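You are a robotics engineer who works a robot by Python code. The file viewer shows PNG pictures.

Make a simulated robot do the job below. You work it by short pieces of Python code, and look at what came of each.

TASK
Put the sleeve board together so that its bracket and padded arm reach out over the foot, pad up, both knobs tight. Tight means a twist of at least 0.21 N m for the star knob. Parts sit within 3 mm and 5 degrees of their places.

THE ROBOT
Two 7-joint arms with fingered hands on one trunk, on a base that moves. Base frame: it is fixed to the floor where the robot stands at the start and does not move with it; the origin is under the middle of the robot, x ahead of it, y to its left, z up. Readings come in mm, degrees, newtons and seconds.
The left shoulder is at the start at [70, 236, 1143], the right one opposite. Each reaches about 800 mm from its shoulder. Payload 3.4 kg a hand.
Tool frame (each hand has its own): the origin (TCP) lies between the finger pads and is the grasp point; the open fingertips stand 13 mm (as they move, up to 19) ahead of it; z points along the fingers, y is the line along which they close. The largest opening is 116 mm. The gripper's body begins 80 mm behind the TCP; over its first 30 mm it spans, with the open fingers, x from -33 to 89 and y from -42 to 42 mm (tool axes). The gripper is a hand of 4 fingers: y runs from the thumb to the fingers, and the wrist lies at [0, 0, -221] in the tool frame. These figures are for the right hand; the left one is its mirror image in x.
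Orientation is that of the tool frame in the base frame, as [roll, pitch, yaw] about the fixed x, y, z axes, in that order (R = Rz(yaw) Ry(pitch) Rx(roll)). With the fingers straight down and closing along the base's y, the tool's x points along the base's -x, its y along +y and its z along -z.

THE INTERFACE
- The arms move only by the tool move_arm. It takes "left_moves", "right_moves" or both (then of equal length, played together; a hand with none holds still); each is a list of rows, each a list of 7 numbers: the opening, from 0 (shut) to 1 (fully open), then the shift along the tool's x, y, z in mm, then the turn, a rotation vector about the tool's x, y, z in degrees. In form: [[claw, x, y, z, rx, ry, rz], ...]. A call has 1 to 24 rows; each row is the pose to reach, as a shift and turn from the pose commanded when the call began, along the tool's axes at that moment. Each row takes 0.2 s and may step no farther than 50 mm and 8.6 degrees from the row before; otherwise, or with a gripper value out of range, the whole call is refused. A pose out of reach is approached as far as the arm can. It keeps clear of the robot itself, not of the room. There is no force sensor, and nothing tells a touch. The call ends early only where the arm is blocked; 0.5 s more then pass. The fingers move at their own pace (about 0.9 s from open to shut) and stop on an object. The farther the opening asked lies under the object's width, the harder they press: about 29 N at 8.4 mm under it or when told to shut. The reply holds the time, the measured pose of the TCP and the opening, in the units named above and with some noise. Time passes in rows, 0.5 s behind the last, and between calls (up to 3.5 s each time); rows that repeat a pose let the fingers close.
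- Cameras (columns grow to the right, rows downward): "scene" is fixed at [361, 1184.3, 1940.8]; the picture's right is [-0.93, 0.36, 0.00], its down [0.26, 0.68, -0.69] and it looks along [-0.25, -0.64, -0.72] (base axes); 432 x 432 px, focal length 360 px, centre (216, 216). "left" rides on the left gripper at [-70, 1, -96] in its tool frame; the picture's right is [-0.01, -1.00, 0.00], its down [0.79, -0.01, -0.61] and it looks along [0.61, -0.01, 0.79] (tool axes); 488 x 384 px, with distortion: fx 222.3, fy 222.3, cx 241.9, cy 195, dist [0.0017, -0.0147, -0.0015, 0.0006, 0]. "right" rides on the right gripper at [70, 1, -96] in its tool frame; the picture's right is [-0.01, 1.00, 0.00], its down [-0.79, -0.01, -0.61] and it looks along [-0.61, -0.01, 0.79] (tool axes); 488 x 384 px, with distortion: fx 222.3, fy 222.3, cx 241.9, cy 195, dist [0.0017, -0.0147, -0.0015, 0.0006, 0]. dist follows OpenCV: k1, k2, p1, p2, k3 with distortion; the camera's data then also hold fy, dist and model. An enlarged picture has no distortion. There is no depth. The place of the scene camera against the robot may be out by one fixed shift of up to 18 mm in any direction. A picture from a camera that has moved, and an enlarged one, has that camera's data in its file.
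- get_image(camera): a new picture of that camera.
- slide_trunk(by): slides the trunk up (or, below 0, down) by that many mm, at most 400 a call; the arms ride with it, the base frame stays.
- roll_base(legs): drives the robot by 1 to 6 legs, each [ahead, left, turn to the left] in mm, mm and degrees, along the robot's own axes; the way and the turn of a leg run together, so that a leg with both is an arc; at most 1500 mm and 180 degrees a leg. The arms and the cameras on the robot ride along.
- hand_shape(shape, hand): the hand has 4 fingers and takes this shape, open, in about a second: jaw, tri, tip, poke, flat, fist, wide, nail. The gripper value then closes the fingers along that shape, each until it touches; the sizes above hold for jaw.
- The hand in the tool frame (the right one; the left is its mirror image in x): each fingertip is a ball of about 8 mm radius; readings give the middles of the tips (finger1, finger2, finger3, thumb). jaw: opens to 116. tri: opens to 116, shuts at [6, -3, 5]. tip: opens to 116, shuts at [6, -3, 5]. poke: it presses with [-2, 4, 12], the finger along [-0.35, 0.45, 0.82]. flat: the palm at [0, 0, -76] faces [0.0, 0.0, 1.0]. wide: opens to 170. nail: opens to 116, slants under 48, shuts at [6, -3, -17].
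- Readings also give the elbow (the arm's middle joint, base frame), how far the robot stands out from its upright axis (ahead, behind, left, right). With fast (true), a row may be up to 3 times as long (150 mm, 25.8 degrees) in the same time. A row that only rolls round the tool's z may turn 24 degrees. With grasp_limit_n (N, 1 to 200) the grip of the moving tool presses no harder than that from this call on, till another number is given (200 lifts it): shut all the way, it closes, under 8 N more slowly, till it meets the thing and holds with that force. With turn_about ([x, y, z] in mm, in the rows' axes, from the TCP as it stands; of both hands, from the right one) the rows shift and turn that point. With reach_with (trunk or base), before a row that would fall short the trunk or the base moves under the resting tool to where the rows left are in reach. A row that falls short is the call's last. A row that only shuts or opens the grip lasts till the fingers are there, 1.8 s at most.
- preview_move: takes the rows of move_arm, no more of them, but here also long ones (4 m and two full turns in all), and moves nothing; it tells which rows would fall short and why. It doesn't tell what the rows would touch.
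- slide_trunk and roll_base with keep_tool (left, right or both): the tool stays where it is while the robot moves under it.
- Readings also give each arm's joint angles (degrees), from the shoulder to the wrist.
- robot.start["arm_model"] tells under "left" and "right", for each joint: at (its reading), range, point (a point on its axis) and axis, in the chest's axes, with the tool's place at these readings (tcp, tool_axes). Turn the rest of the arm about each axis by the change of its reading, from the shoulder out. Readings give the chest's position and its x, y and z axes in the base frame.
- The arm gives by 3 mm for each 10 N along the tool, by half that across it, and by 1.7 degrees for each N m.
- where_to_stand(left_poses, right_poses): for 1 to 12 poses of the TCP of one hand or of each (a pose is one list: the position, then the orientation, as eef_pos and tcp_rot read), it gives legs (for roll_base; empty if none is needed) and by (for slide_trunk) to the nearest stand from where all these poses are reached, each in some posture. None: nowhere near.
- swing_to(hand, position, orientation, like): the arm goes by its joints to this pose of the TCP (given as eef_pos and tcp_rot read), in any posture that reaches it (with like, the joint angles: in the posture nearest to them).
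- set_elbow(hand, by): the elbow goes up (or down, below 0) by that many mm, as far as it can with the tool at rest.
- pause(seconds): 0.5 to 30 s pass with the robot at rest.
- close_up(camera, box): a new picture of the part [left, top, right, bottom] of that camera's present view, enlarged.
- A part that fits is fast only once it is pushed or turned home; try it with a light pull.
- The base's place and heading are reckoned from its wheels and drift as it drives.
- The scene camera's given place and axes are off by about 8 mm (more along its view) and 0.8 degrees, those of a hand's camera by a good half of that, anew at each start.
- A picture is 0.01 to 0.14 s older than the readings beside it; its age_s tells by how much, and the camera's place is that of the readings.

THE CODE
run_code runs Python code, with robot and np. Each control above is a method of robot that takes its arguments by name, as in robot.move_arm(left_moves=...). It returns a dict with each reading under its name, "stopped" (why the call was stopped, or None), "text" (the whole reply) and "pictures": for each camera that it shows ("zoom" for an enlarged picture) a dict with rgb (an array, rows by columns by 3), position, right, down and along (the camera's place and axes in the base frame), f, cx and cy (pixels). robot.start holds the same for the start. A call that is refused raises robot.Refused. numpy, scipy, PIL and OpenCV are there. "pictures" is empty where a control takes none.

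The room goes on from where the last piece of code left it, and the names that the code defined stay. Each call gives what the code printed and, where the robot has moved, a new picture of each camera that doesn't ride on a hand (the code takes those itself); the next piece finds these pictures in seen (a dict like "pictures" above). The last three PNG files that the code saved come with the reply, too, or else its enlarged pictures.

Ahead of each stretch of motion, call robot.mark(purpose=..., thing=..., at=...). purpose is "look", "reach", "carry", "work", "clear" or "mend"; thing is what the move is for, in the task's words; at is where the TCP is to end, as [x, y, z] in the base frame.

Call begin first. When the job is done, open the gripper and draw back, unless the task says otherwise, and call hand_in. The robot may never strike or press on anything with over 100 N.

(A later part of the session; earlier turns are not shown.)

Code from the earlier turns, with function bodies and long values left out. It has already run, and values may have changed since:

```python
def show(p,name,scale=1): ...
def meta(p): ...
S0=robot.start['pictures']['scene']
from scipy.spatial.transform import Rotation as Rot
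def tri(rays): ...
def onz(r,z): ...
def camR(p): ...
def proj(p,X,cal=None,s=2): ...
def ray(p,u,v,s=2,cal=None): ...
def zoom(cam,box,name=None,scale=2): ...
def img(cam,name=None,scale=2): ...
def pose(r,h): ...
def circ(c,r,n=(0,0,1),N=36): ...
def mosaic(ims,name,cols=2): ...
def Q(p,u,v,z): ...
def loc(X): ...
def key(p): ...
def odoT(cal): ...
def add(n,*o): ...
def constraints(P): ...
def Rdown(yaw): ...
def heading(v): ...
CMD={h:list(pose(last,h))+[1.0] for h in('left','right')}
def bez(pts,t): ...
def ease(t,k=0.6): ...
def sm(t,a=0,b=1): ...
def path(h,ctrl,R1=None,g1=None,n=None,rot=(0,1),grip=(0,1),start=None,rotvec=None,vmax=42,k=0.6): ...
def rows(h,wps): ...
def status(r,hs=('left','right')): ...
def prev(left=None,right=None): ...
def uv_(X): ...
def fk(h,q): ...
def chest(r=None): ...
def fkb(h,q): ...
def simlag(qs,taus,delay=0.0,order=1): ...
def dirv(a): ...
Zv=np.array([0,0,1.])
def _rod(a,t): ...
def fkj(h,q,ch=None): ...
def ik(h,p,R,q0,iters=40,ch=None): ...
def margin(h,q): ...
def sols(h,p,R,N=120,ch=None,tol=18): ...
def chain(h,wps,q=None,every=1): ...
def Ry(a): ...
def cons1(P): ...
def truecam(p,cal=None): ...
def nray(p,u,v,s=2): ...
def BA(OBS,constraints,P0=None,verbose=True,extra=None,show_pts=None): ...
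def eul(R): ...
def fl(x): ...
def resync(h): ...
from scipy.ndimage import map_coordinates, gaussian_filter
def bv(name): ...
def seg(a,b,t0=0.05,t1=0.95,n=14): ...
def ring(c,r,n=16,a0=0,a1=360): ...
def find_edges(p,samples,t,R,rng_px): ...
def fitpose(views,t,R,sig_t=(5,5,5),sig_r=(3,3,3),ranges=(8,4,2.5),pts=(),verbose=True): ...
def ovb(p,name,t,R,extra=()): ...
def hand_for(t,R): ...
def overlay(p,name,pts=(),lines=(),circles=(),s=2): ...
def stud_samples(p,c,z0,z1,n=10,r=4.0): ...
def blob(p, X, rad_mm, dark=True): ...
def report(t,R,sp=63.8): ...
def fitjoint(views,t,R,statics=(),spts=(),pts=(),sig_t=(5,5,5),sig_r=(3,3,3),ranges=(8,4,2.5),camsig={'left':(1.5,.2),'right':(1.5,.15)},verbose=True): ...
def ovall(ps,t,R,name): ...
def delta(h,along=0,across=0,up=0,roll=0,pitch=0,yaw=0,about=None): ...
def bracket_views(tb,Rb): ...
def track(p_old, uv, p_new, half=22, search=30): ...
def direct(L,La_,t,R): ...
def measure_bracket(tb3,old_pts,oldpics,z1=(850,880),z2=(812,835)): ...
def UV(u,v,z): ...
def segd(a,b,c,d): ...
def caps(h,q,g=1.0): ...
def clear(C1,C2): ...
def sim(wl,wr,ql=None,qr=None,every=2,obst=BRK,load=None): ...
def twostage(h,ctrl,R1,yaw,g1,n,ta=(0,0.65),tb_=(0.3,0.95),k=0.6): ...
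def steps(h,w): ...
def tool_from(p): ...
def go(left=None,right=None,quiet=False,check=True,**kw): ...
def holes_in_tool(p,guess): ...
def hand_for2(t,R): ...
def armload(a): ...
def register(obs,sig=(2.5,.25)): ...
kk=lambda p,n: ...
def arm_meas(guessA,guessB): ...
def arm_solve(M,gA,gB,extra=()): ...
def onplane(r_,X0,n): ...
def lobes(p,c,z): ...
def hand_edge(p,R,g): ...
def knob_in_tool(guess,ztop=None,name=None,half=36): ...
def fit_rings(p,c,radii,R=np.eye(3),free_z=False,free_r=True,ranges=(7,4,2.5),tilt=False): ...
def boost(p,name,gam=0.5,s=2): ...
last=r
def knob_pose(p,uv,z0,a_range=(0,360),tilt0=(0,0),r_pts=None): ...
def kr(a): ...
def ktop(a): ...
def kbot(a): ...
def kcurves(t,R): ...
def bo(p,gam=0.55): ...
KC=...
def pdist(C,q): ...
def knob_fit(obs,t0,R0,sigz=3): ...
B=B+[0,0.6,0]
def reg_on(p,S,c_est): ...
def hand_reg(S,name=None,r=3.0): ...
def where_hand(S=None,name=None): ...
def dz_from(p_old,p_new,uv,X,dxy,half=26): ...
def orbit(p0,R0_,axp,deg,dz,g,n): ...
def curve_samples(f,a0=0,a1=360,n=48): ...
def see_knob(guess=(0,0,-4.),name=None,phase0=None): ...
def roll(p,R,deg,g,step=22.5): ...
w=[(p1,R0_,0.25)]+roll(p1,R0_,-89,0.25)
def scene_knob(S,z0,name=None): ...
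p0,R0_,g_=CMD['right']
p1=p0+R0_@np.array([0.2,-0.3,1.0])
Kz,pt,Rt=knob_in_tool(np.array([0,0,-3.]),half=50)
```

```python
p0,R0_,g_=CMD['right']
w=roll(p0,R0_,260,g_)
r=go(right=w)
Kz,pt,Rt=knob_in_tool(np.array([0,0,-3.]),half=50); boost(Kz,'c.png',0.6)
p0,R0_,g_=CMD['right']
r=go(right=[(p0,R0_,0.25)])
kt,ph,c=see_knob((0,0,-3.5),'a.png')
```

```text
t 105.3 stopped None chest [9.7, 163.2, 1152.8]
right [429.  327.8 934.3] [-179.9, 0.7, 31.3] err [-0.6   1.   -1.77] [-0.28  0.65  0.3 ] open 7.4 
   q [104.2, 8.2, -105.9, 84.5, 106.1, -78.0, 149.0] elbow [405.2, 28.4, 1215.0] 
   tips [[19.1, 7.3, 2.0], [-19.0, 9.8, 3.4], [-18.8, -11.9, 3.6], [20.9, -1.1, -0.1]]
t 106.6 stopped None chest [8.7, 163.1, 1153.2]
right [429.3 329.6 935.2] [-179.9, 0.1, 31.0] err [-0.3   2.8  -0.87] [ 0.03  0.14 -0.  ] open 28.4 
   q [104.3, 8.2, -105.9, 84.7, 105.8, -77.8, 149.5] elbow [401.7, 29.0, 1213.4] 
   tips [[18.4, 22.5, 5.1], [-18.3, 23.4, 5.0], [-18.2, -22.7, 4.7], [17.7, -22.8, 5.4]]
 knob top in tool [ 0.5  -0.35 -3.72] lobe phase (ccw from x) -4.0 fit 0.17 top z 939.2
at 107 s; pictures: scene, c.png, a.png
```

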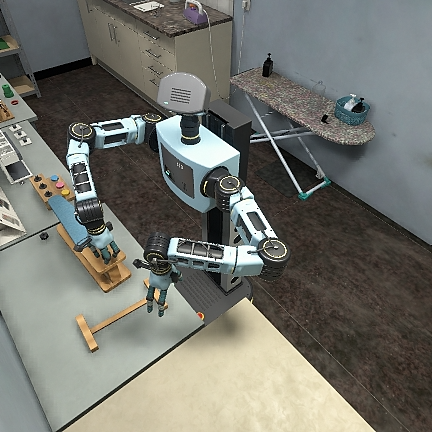

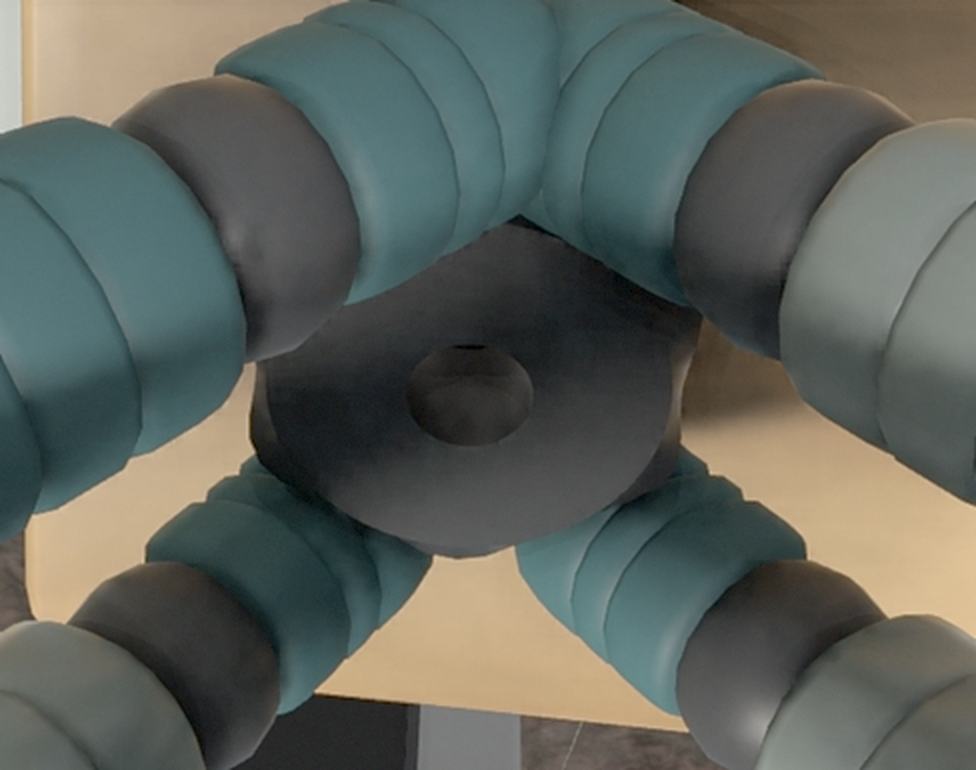

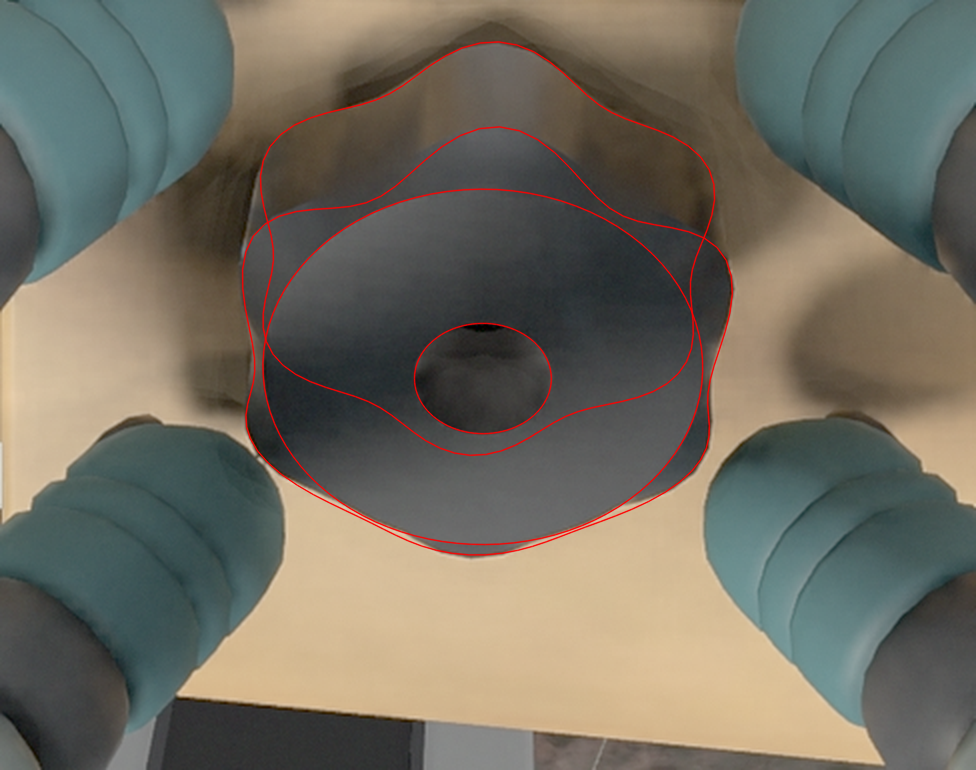

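```python
p,R,g=CMD['right']
robot.mark(purpose='work',thing='star knob on the rear stud',at=[float(x) for x in p])
r=go(right=roll(p,R,-296,0.25),quiet=True); status(r,('right',))
kt,ph,c=see_knob((0,0,-3.7),'a.png')
z=scene_knob(B,938.5,'b.png')
```

```text
t 110.0 stopped None chest [8.8, 162.9, 1153.0]
right [429.5 327.5 935.6] [-180.0, 0.2, -32.8] err [-0.1   0.7  -0.47] [0.11 0.17 0.2 ] open 27.9 
   q [93.9, 10.2, -93.6, 85.0, 94.1, -87.2, -144.9] elbow [410.7, 22.5, 1171.1] 
   tips [[18.7, 21.8, 4.3], [-18.3, 23.4, 5.0], [-18.2, -22.7, 4.7], [17.7, -22.4, 4.2]]
 knob top in tool [ 0.34 -0.6  -3.35] lobe phase (ccw from x) 1.0 fit 0.18 top z 939.0
 scene: knob top z 939.30 dx 0.3
at 110 s; pictures: scene, a.png, b.png
```

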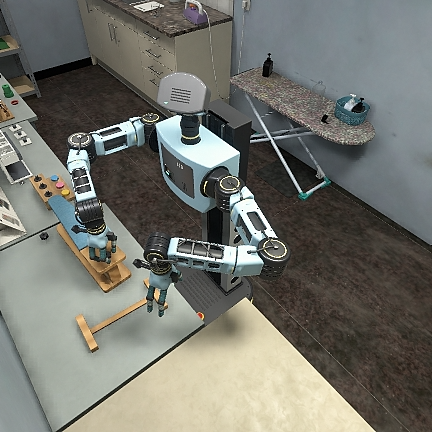

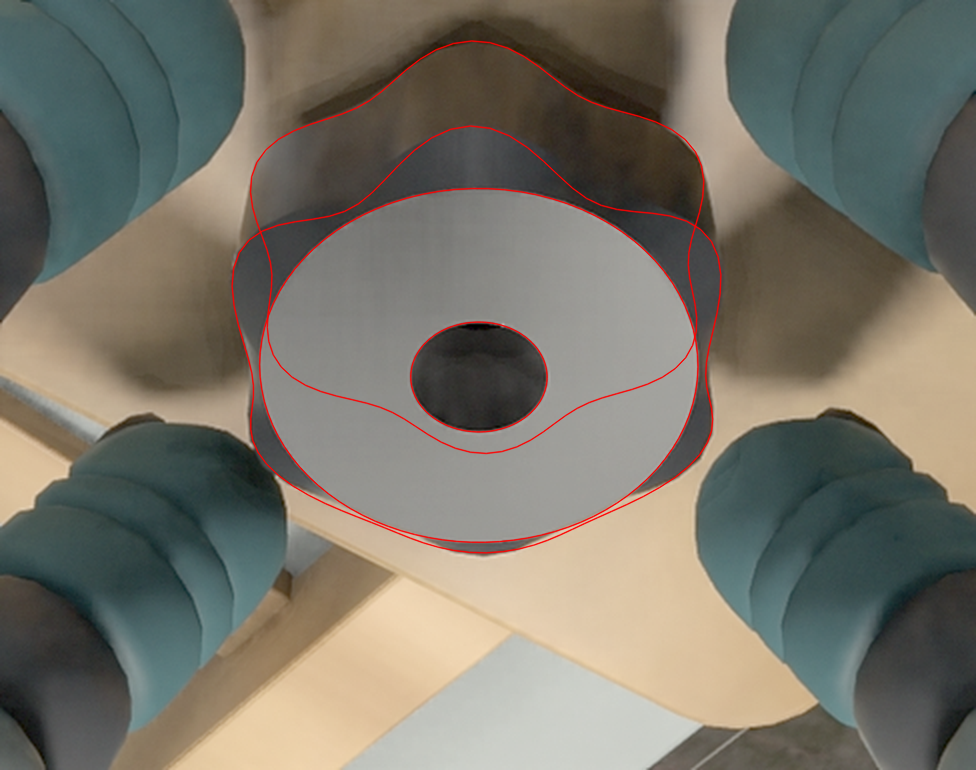

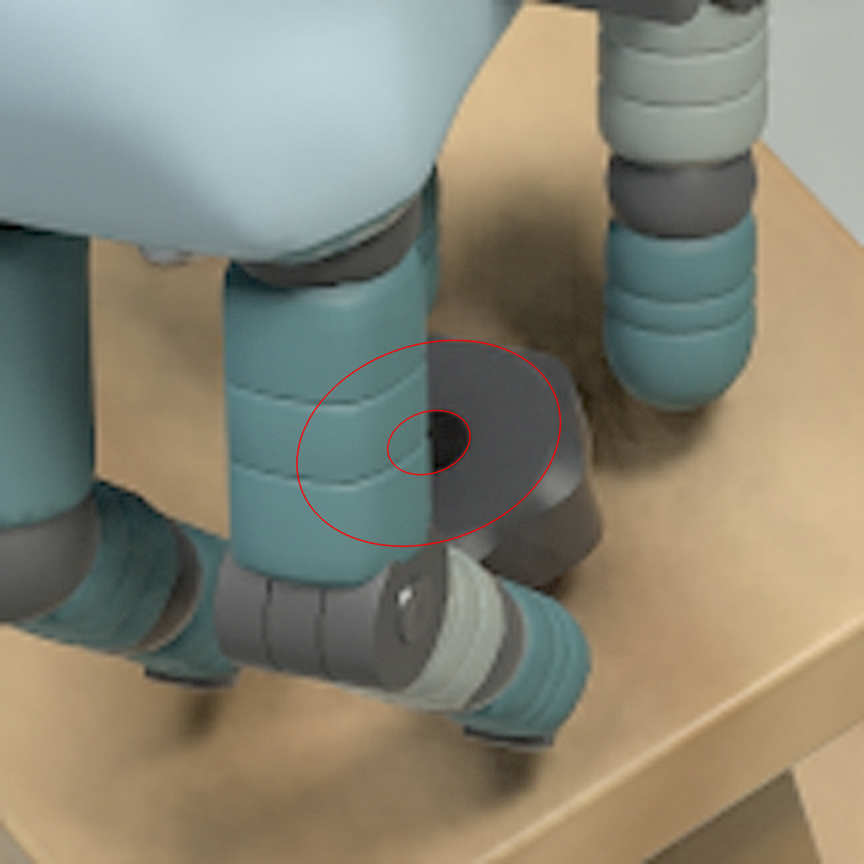

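```python
def rollz(p,R,deg,g,dz,step=22.5):
    n=int(np.ceil(abs(deg)/step)); return [(p+np.array([0,0,dz*(i+1)/n]),R@_rod(Zv,np.radians(deg*(i+1)/n)),g) for i in range(n)]
p,R,g=CMD['right']
robot.mark(purpose='work',thing='star knob on the rear stud',at=[float(x) for x in p+[0,0,-1]])
r=go(right=[(p,R,0.04)]+rollz(p,R,299,0.04,-1.0),quiet=True); status(r,('right',))
kt,ph,c=see_knob((0,0,-3.5),'a.png')
```

```text
t 114.1 stopped None chest [9.0, 163.1, 1152.1]
right [431.4 328.  932.8] [-179.6, 0.5, 27.9] err [ 1.8   1.2  -2.27] [ 0.12  0.63 -0.1 ] open 11.2 
   q [104.6, 8.2, -106.3, 84.8, 106.3, -77.5, 152.4] elbow [399.7, 27.7, 1215.7] 
   tips [[18.5, 6.5, 1.1], [-18.6, 10.3, 2.4], [-19.1, -12.0, 3.3], [19.6, -4.8, 1.8]]
 knob top in tool [ 0.43 -1.12 -5.13] lobe phase (ccw from x) 1.0 fit 0.13 top z 938.1
at 114 s; pictures: scene, a.png
```

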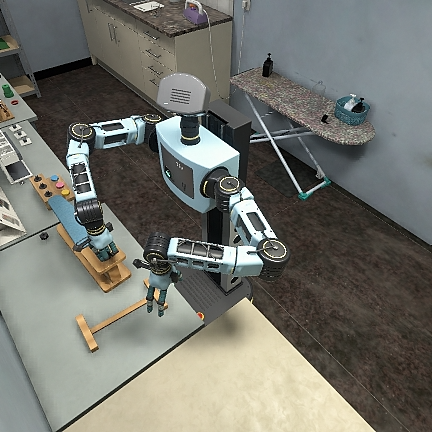

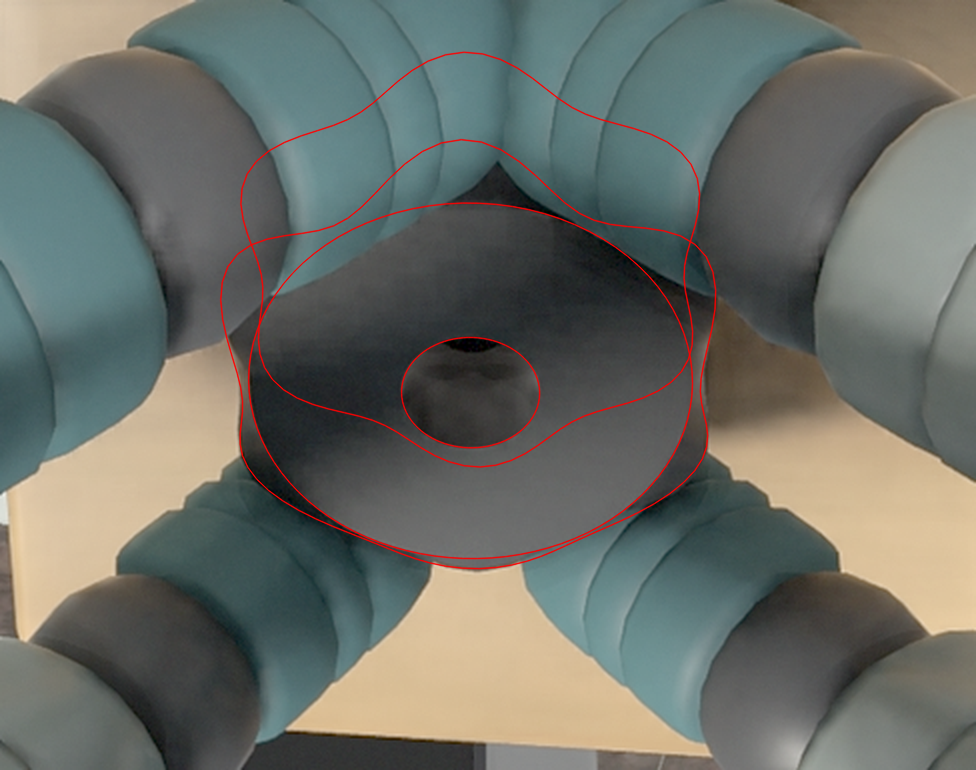

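```python
p,R,g=CMD['right']
robot.mark(purpose='work',thing='star knob on the rear stud',at=[float(x) for x in p])
r=go(right=[(p,R,0.24)]+rollz(p,R,-299,0.24,0),quiet=True); status(r,('right',))
kt,ph,c=see_knob((0,0,-3.5),'a.png')
z=scene_knob(B,938.3,'b.png')
```

```text
t 118.3 stopped None chest [8.5, 162.4, 1153.2]
right [427.5 328.8 934. ] [179.6, 0.3, -33.0] err [-2.1   2.   -1.07] [-0.17  0.47  0.  ] open 28.2 
   q [93.7, 9.8, -93.5, 84.6, 94.3, -87.4, -144.7] elbow [410.7, 21.1, 1169.4] 
   tips [[18.6, 22.6, 4.8], [-19.1, 22.4, 5.3], [-19.4, -22.8, 3.9], [17.7, -22.1, 4.5]]
 knob top in tool [ 2.01 -0.32 -2.99] lobe phase (ccw from x) 1.0 fit 0.16 top z 937.2
 scene: knob top z 938.20 dx 0.4
at 118 s; pictures: scene, a.png, b.png
```

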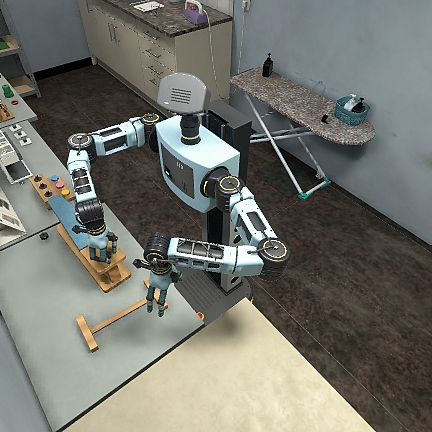

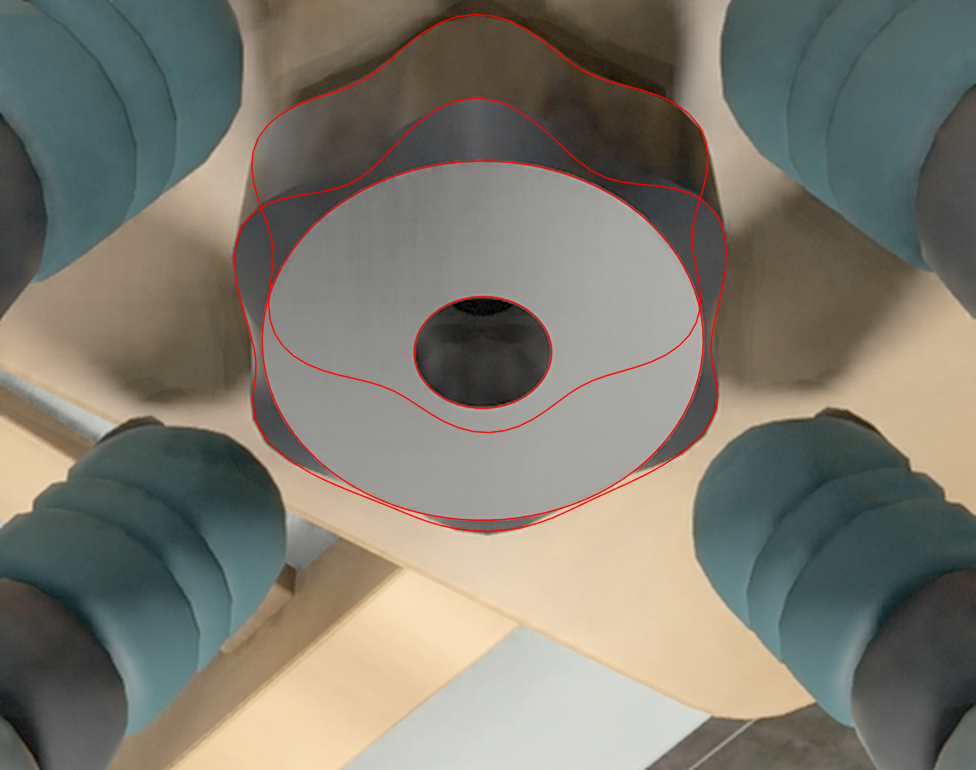

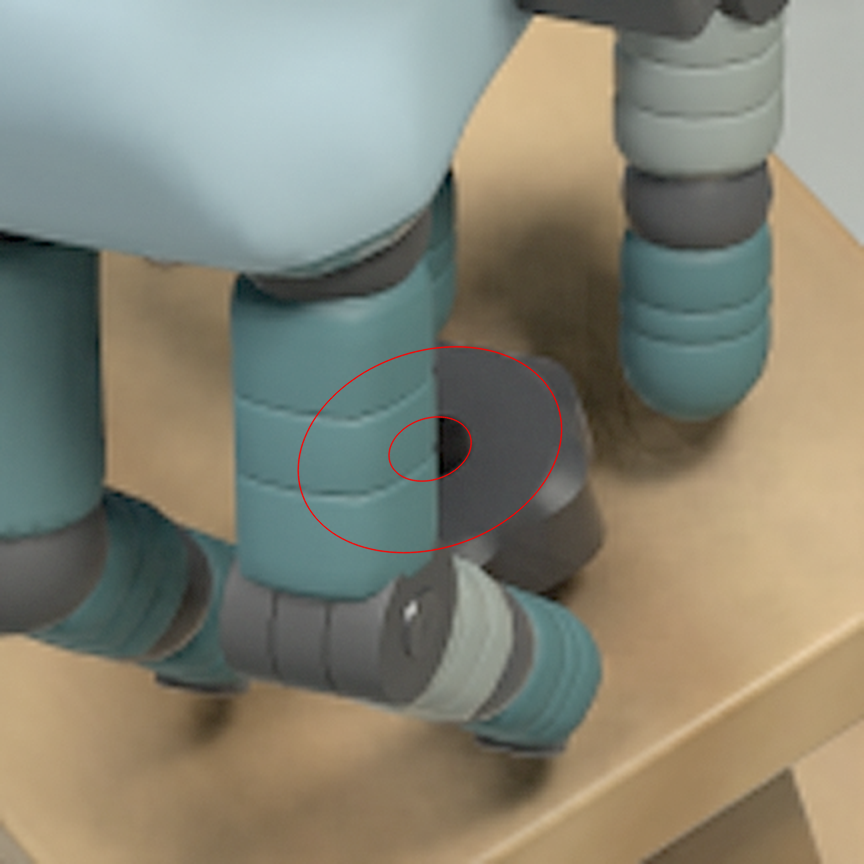

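```python
p,R,g=CMD['right']
p=p+R@np.array([0.8,-0.2,0])
robot.mark(purpose='work',thing='star knob on the rear stud',at=[float(x) for x in p+[0,0,-0.6]])
r=go(right=[(p,R,0.04)]+rollz(p,R,299,0.04,-0.6),quiet=True); status(r,('right',))
kt,ph,c=see_knob((0,0,-4.5),'a.png')
yaw_err=np.degrees(Rot.from_matrix(pose(r,'right')[1]@CMD['right'][1].T).as_rotvec())[2]
if abs(ph)<6 and abs(yaw_err)<0.6:
    p,R,g=CMD['right']
    r=go(right=[(p,R,0.24)]+rollz(p,R,-299,0.24,0),quiet=True); status(r,('right',))
    kt,ph,c=see_knob((0,0,-3.),'c.png')
    z=scene_knob(B,937.3,'b.png')
```

```text
t 122.7 stopped None chest [9.2, 165.1, 1150.5]
right [430.7 327.2 932. ] [-179.8, 0.3, 27.9] err [ 0.32  0.67 -2.47] [ 0.04  0.36 -0.1 ] open 9.0 
   q [104.4, 8.5, -106.1, 85.0, 106.1, -77.6, 152.5] elbow [405.9, 27.6, 1209.4] 
   tips [[19.5, 9.0, 3.6], [-18.7, 9.8, 4.0], [-18.4, -11.8, 4.9], [19.0, -8.7, 3.5]]
 knob top in tool [ 0.83 -1.07 -4.34] lobe phase (ccw from x) 5.0 fit 0.09 top z 935.9
t 127.0 stopped None chest [8.1, 162.7, 1149.8]
right [431.  326.7 932.7] [179.8, 0.3, -32.9] err [ 0.62  0.17 -1.77] [-0.    0.36  0.1 ] open 28.6 
   q [94.3, 10.3, -93.9, 85.2, 94.6, -87.2, -144.8] elbow [408.8, 20.3, 1170.5] 
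   tips [[19.1, 22.3, 3.8], [-19.0, 21.1, 4.8], [-19.1, -22.1, 5.3], [19.0, -21.8, 5.2]]
 knob top in tool [-0.32 -1.56 -3.11] lobe phase (ccw from x) 6.0 fit 0.18 top z 937.3
 scene: knob top z 937.10 dx 0.4
at 127 s; pictures: scene, a.png, c.png, b.png
```

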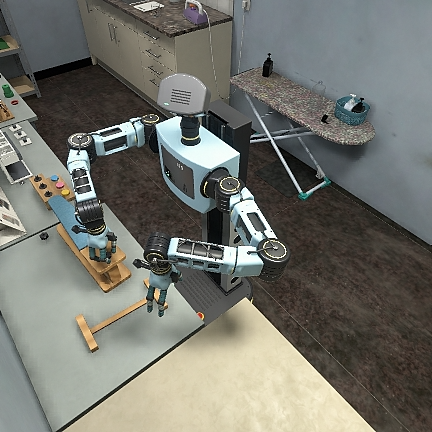

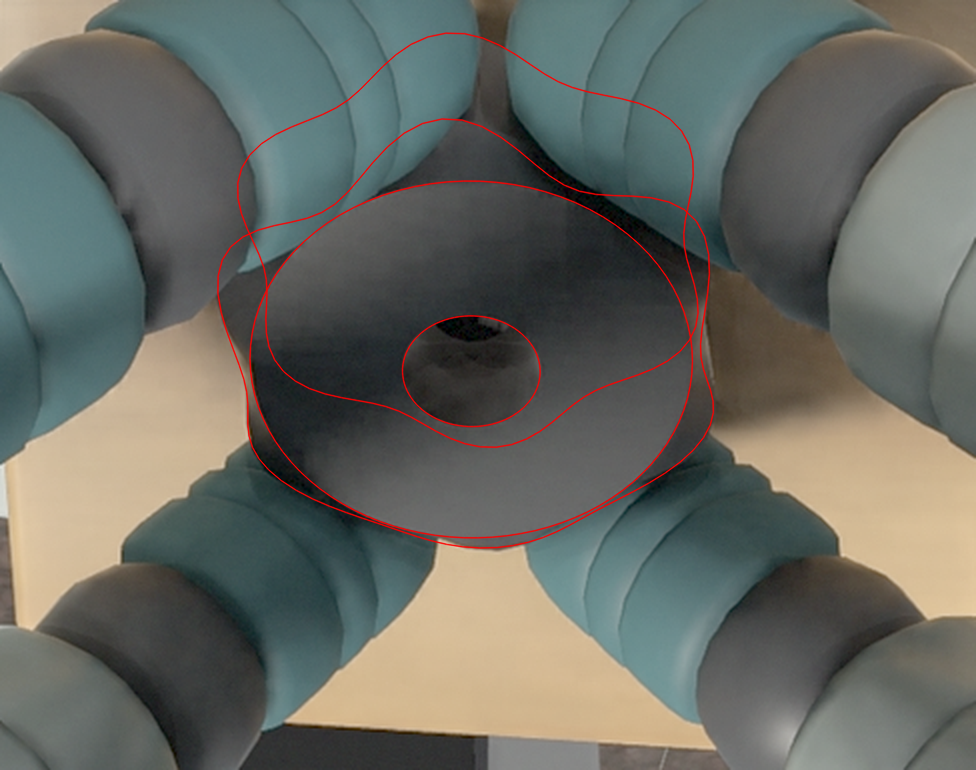

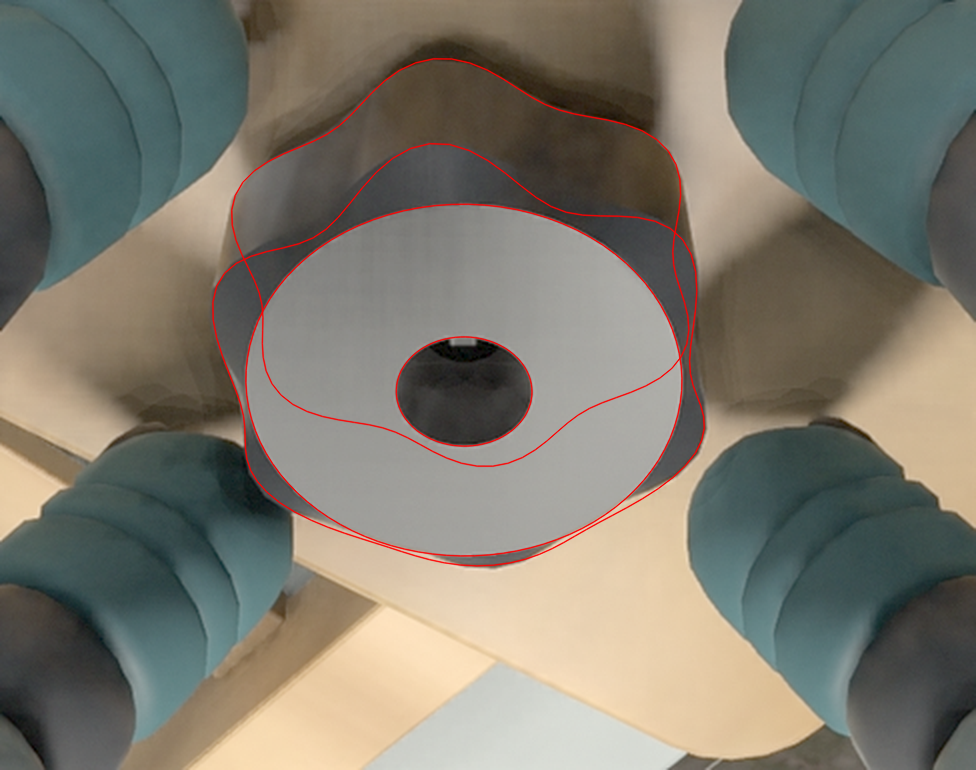

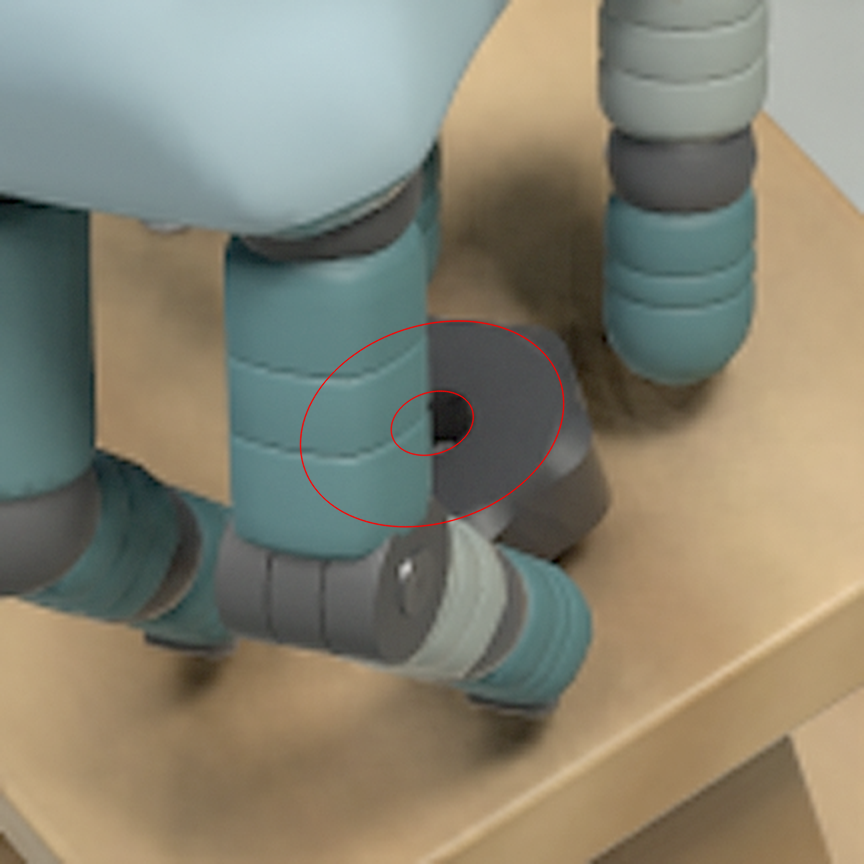

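```python
p,R,g=CMD['right']
p=p+R@np.array([-0.2,-0.7,0]); R=R@_rod(Zv,np.radians(-5))
robot.mark(purpose='work',thing='star knob on the rear stud',at=[float(x) for x in p+[0,0,-0.3]])
r=go(right=[(p,R,0.04)]+rollz(p,R,300,0.04,-0.3),quiet=True,grasp_limit_n=6); status(r,('right',))
kt,ph,c=see_knob((0,0,-3.5),'a.png')
```

```text
t 130.6 stopped None chest [8.2, 164.0, 1151.2]
right [430.3 327.8 931.5] [179.9, 0.1, 32.3] err [-0.29  0.57 -2.67] [-0.14  0.03  0.3 ] open 15.4 
   q [103.8, 8.2, -105.5, 84.7, 105.2, -78.1, 148.4] elbow [405.4, 27.8, 1210.4] 
   tips [[19.4, 10.8, 3.1], [-19.6, 11.5, 4.1], [-19.0, -12.6, 3.3], [18.1, -12.7, 3.6]]
 knob top in tool [ 0.78 -0.64 -3.83] lobe phase (ccw from x) 15.0 fit 0.23 top z 935.4
at 131 s; pictures: scene, a.png
```

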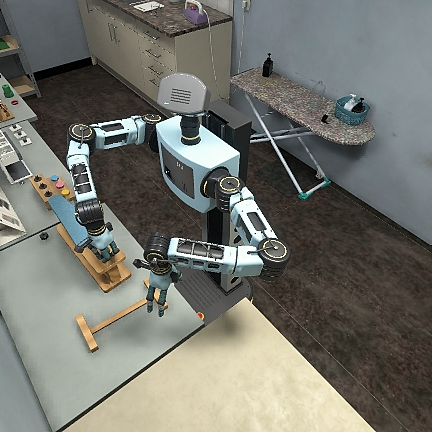

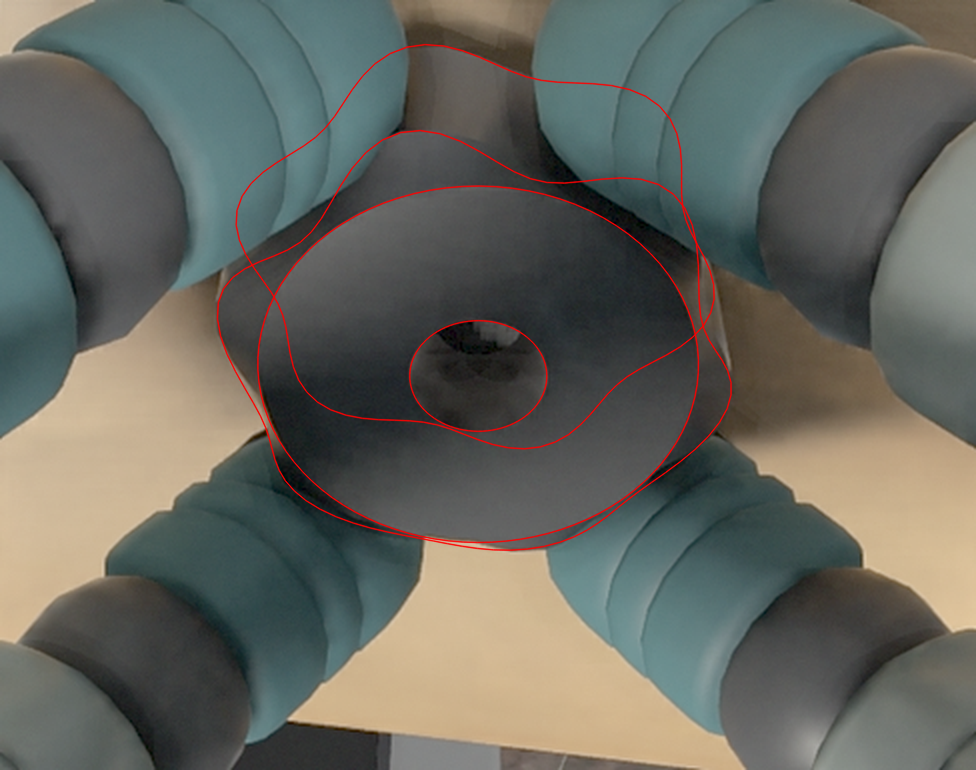

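```python
def yawerr(n=6,h='right'):
    E=[];Q7=[];T=[]
    for i in range(n):
        r=robot.get_image(camera='scene')
        p,R=pose(r,h); E.append(np.r_[p-CMD[h][0],np.degrees(Rot.from_matrix(R@CMD[h][1].T).as_rotvec())]); Q7.append(r[h+'_joint angles'][-1]); T.append(r[h+'_fingertips'])
    E=np.array(E); print(' err mean',E.mean(0),'sd',E.std(0),'q7',np.mean(Q7),'t',r['time'],'\n tips',np.mean(T,0).round(1).tolist()); return E.mean(0)
e=yawerr()
c=proj(S0,np.r_[B[:2],930],s=1); p_=zoom('scene',[c[0]-30,c[1]-30,c[0]+30,c[1]+30],'b.png')
```

```text
Traceback (most recent call last):
  File "code104", line 7, in <module>
    e=yawerr()
  File "code104", line 5, in yawerr
    p,R=pose(r,h); E.append(np.r_[p-CMD[h][0],np.degrees(Rot.from_matrix(R@CMD[h][1].T).as_rotvec())]); Q7.append(r[h+'_joint angles'][-1]); T.append(r[h+'_fingertips'])
        ~~~~^^^^^
  File "code8", line 36, in pose
    return np.array(r[h+'_eef_pos'],float),Rot.from_euler('xyz',r[h+'_tcp_rot'],degrees=True).as_matrix()
                    ~^^^^^^^^^^^^^^
KeyError: 'right_eef_pos'
at 131 s; pictures: none, as the robot has not moved
```

```python
r_=robot.get_image(camera='right'); print([k for k in r_], r_['text'][:600])
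E=[]
for i in range(6):
    Rf=img('right'); pt,Rt=tool_from(Rf); E.append(np.r_[pt-CMD['right'][0],np.degrees(Rot.from_matrix(Rt@CMD['right'][1].T).as_rotvec())])
print(np.array(E))
c=proj(S0,np.r_[B[:2],930],s=1); p_=zoom('scene',[c[0]-30,c[1]-30,c[0]+30,c[1]+30],'b.png')
p_=img('right','c.png')
```

```text
['stopped', 'text', 'taken', 'pictures'] taken
[[-0.44  2.37 -2.62 -0.07  0.08 -0.01]
 [-0.44  2.37 -2.62 -0.07  0.08 -0.01]
 [-0.44  2.37 -2.62 -0.07  0.08 -0.01]
 [-0.44  2.37 -2.62 -0.07  0.08 -0.01]
 [-0.44  2.37 -2.62 -0.07  0.08 -0.01]
 [-0.44  2.37 -2.62 -0.07  0.08 -0.01]]
at 131 s; pictures: b.png, c.png
```

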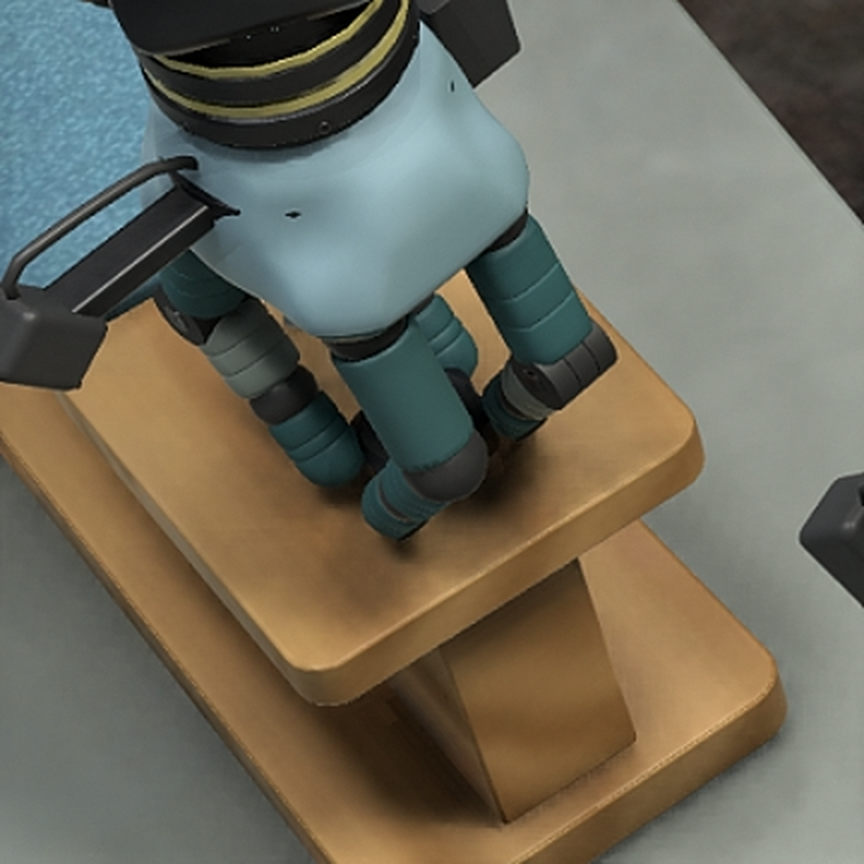

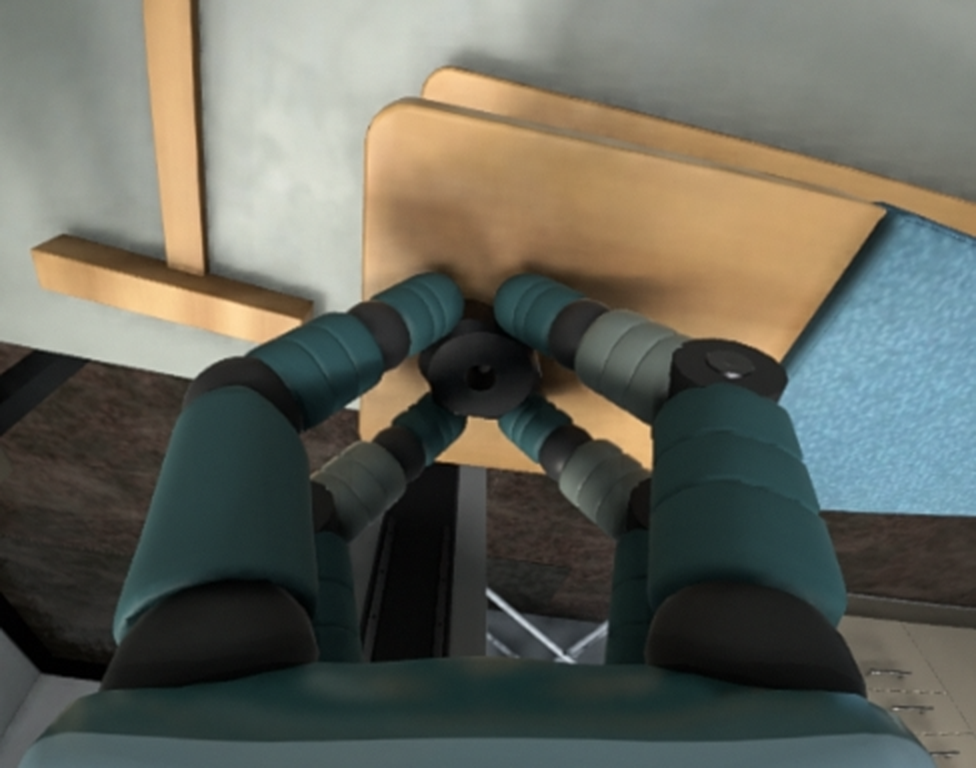

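```python
p,R,g=CMD['right']
robot.mark(purpose='work',thing='star knob on the rear stud',at=[float(x) for x in p+[0,0,1.5]])
r=go(right=[(p,R,0.24)]+rollz(p,R,-255,0.24,1.5),quiet=True,grasp_limit_n=200); status(r,('right',))
kt,ph,c=see_knob((0,0,-2.),'c.png')
z=scene_knob(B,936.3,'b.png')
```

```text
t 134.5 stopped None chest [9.4, 163.3, 1153.4]
right [430.7 326.4 933.7] [179.8, 0.4, -73.3] err [ 0.11 -0.83 -1.97] [ 0.32  0.31 -0.3 ] open 28.6 
   q [94.1, 10.4, -94.1, 84.9, 94.5, -86.6, -104.9] elbow [414.0, 20.1, 1171.8] 
   tips [[18.4, 21.6, 3.8], [-19.0, 21.3, 5.3], [-19.2, -21.7, 4.0], [18.9, -21.7, 5.1]]
 knob top in tool [-0.6   0.9  -0.84] lobe phase (ccw from x) 0.0 fit 0.11 top z 935.6
 scene: knob top z 936.15 dx 0.5
at 134 s; pictures: scene, c.png, b.png
```

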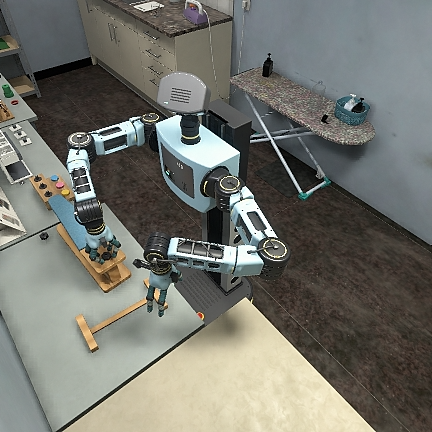

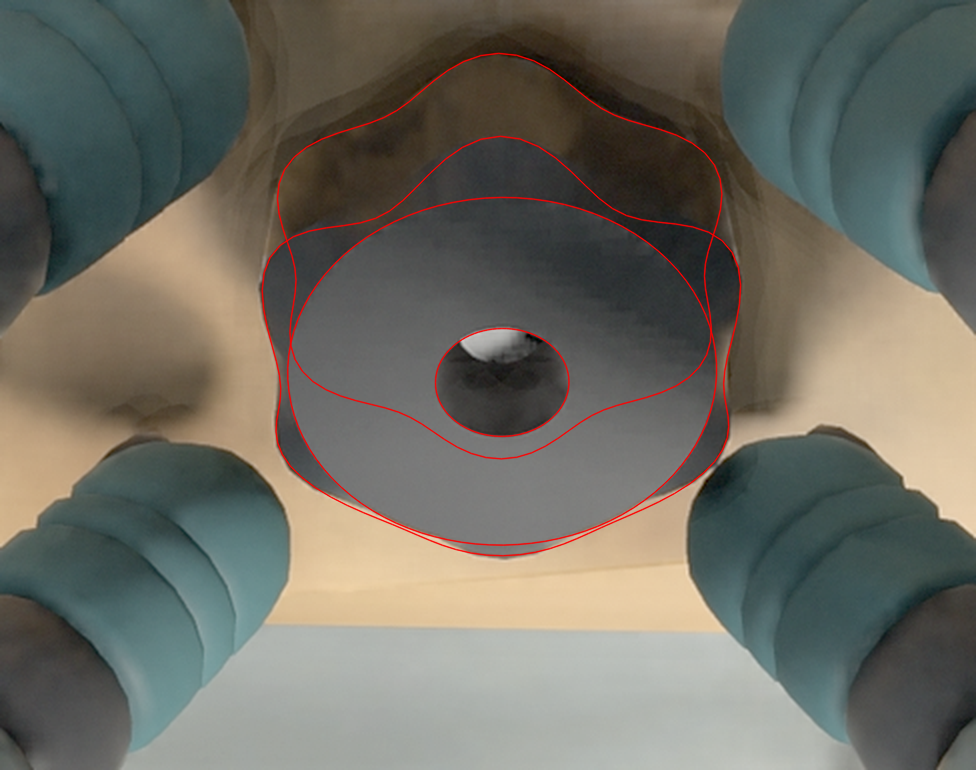

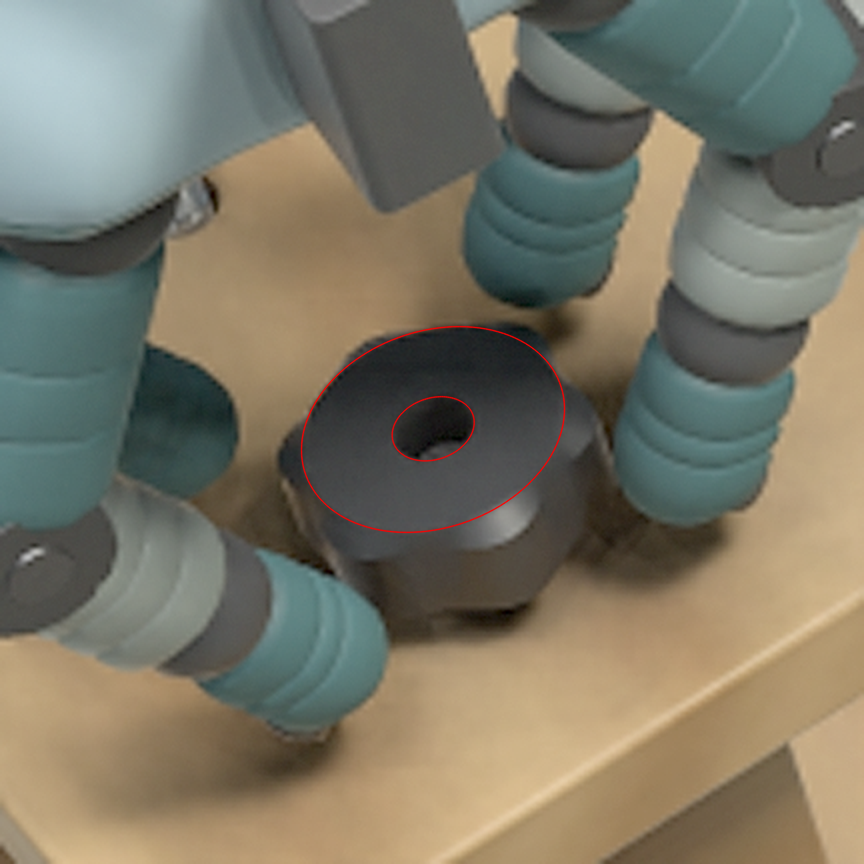

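```python
p,R,g=CMD['right']
robot.mark(purpose='work',thing='star knob on the rear stud',at=[float(x) for x in p+[0,0,-1.8]])
r=go(right=[(p,R,0.04)]+rollz(p,R,225,0.04,-1.8),quiet=True,grasp_limit_n=8); status(r,('right',))
kt,ph,c=see_knob((0,0,-2.5),'a.png')
Ia=img('right','c.png')
```

```text
t 137.7 stopped None chest [9.2, 164.4, 1152.6]
right [430.9 329.  932.8] [-179.6, 0.2, 62.4] err [ 0.31  1.77 -1.07] [0.01 0.45 0.4 ] open 12.9 
   q [101.1, 8.8, -102.7, 84.4, 102.4, -80.2, 118.5] elbow [405.3, 23.3, 1200.3] 
   tips [[19.1, 10.2, 2.1], [-19.1, 14.0, 4.2], [-18.8, -12.7, 3.2], [18.6, -9.4, 3.4]]
 knob top in tool [ 0.23 -0.34 -2.25] lobe phase (ccw from x) 7.0 fit 0.13 top z 935.4
at 138 s; pictures: scene, a.png, c.png
```

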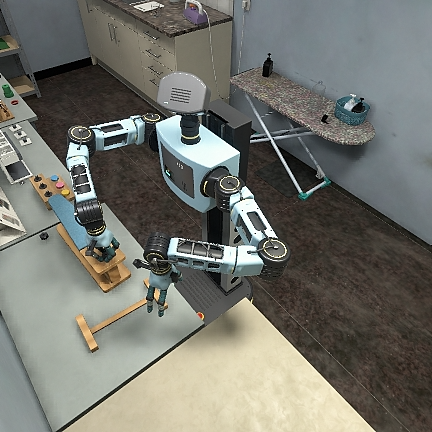

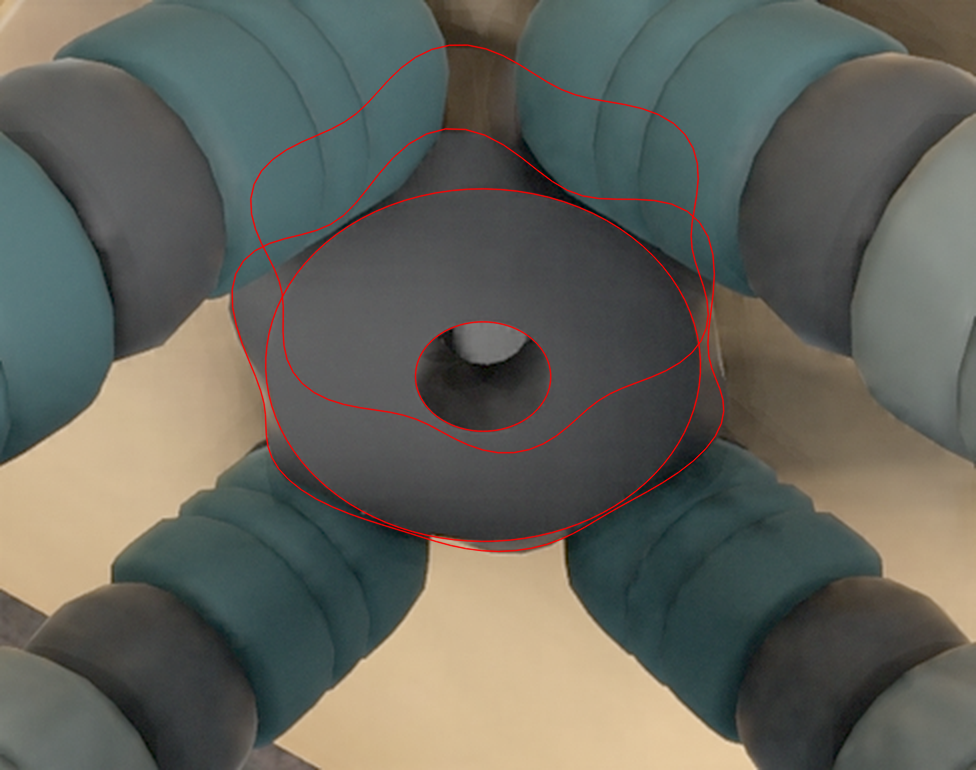

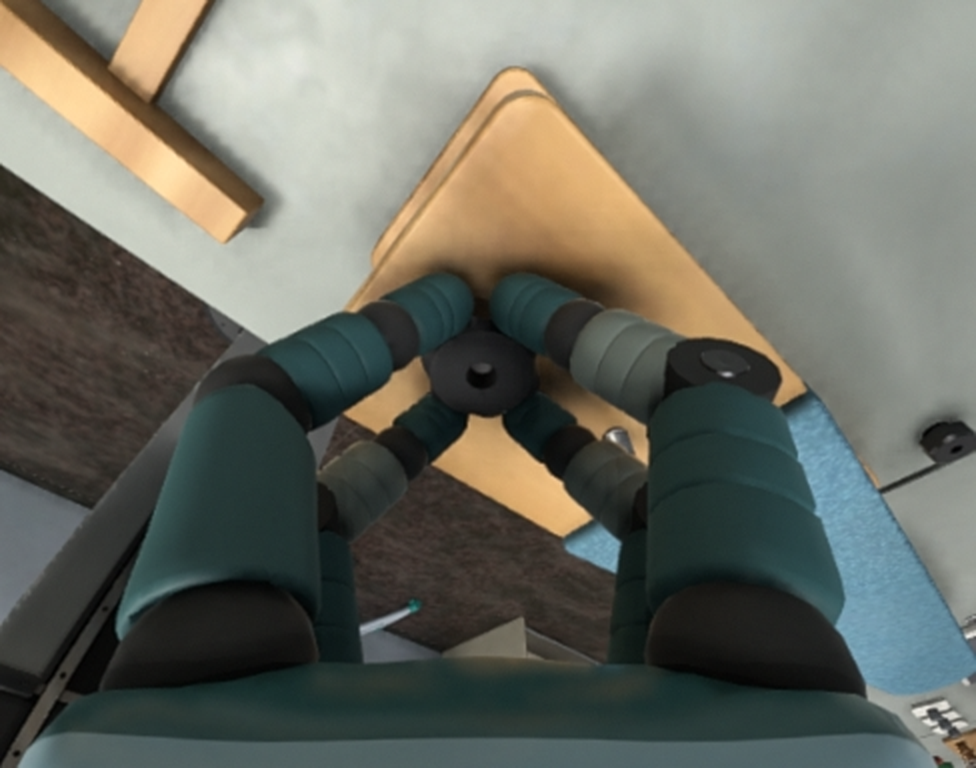

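```python
p,R,g=CMD['right']
robot.mark(purpose='work',thing='star knob on the rear stud',at=[float(x) for x in p])
r=go(right=[(p,R,0.025)]+rollz(p,R,24,0.025,0,step=8),quiet=True,grasp_limit_n=18); status(r,('right',))
kt,ph,c=see_knob((0,0,-2.5),'a.png')
Ib=img('right','c.png'); pt,Rt=tool_from(Ib); print(np.degrees(Rot.from_matrix(Rt@CMD['right'][1].T).as_rotvec()))
```

```text
t 139.2 stopped None chest [9.1, 163.1, 1153.2]
right [430.4 328.9 932.5] [-179.8, 0.3, 38.0] err [-0.19  1.67 -1.37] [-0.03  0.36 -0.  ] open 12.0 
   q [102.7, 8.6, -104.5, 84.6, 104.2, -78.8, 142.6] elbow [403.9, 25.9, 1203.7] 
   tips [[19.4, 8.6, 1.1], [-18.9, 9.7, 3.3], [-18.3, -10.8, 3.4], [20.3, -7.9, 2.8]]
 knob top in tool [ 0.53 -0.75 -2.91] lobe phase (ccw from x) 11.0 fit 0.16 top z 935.7
[ 0.11  0.4  -0.2 ]
at 139 s; pictures: scene, a.png, c.png
```

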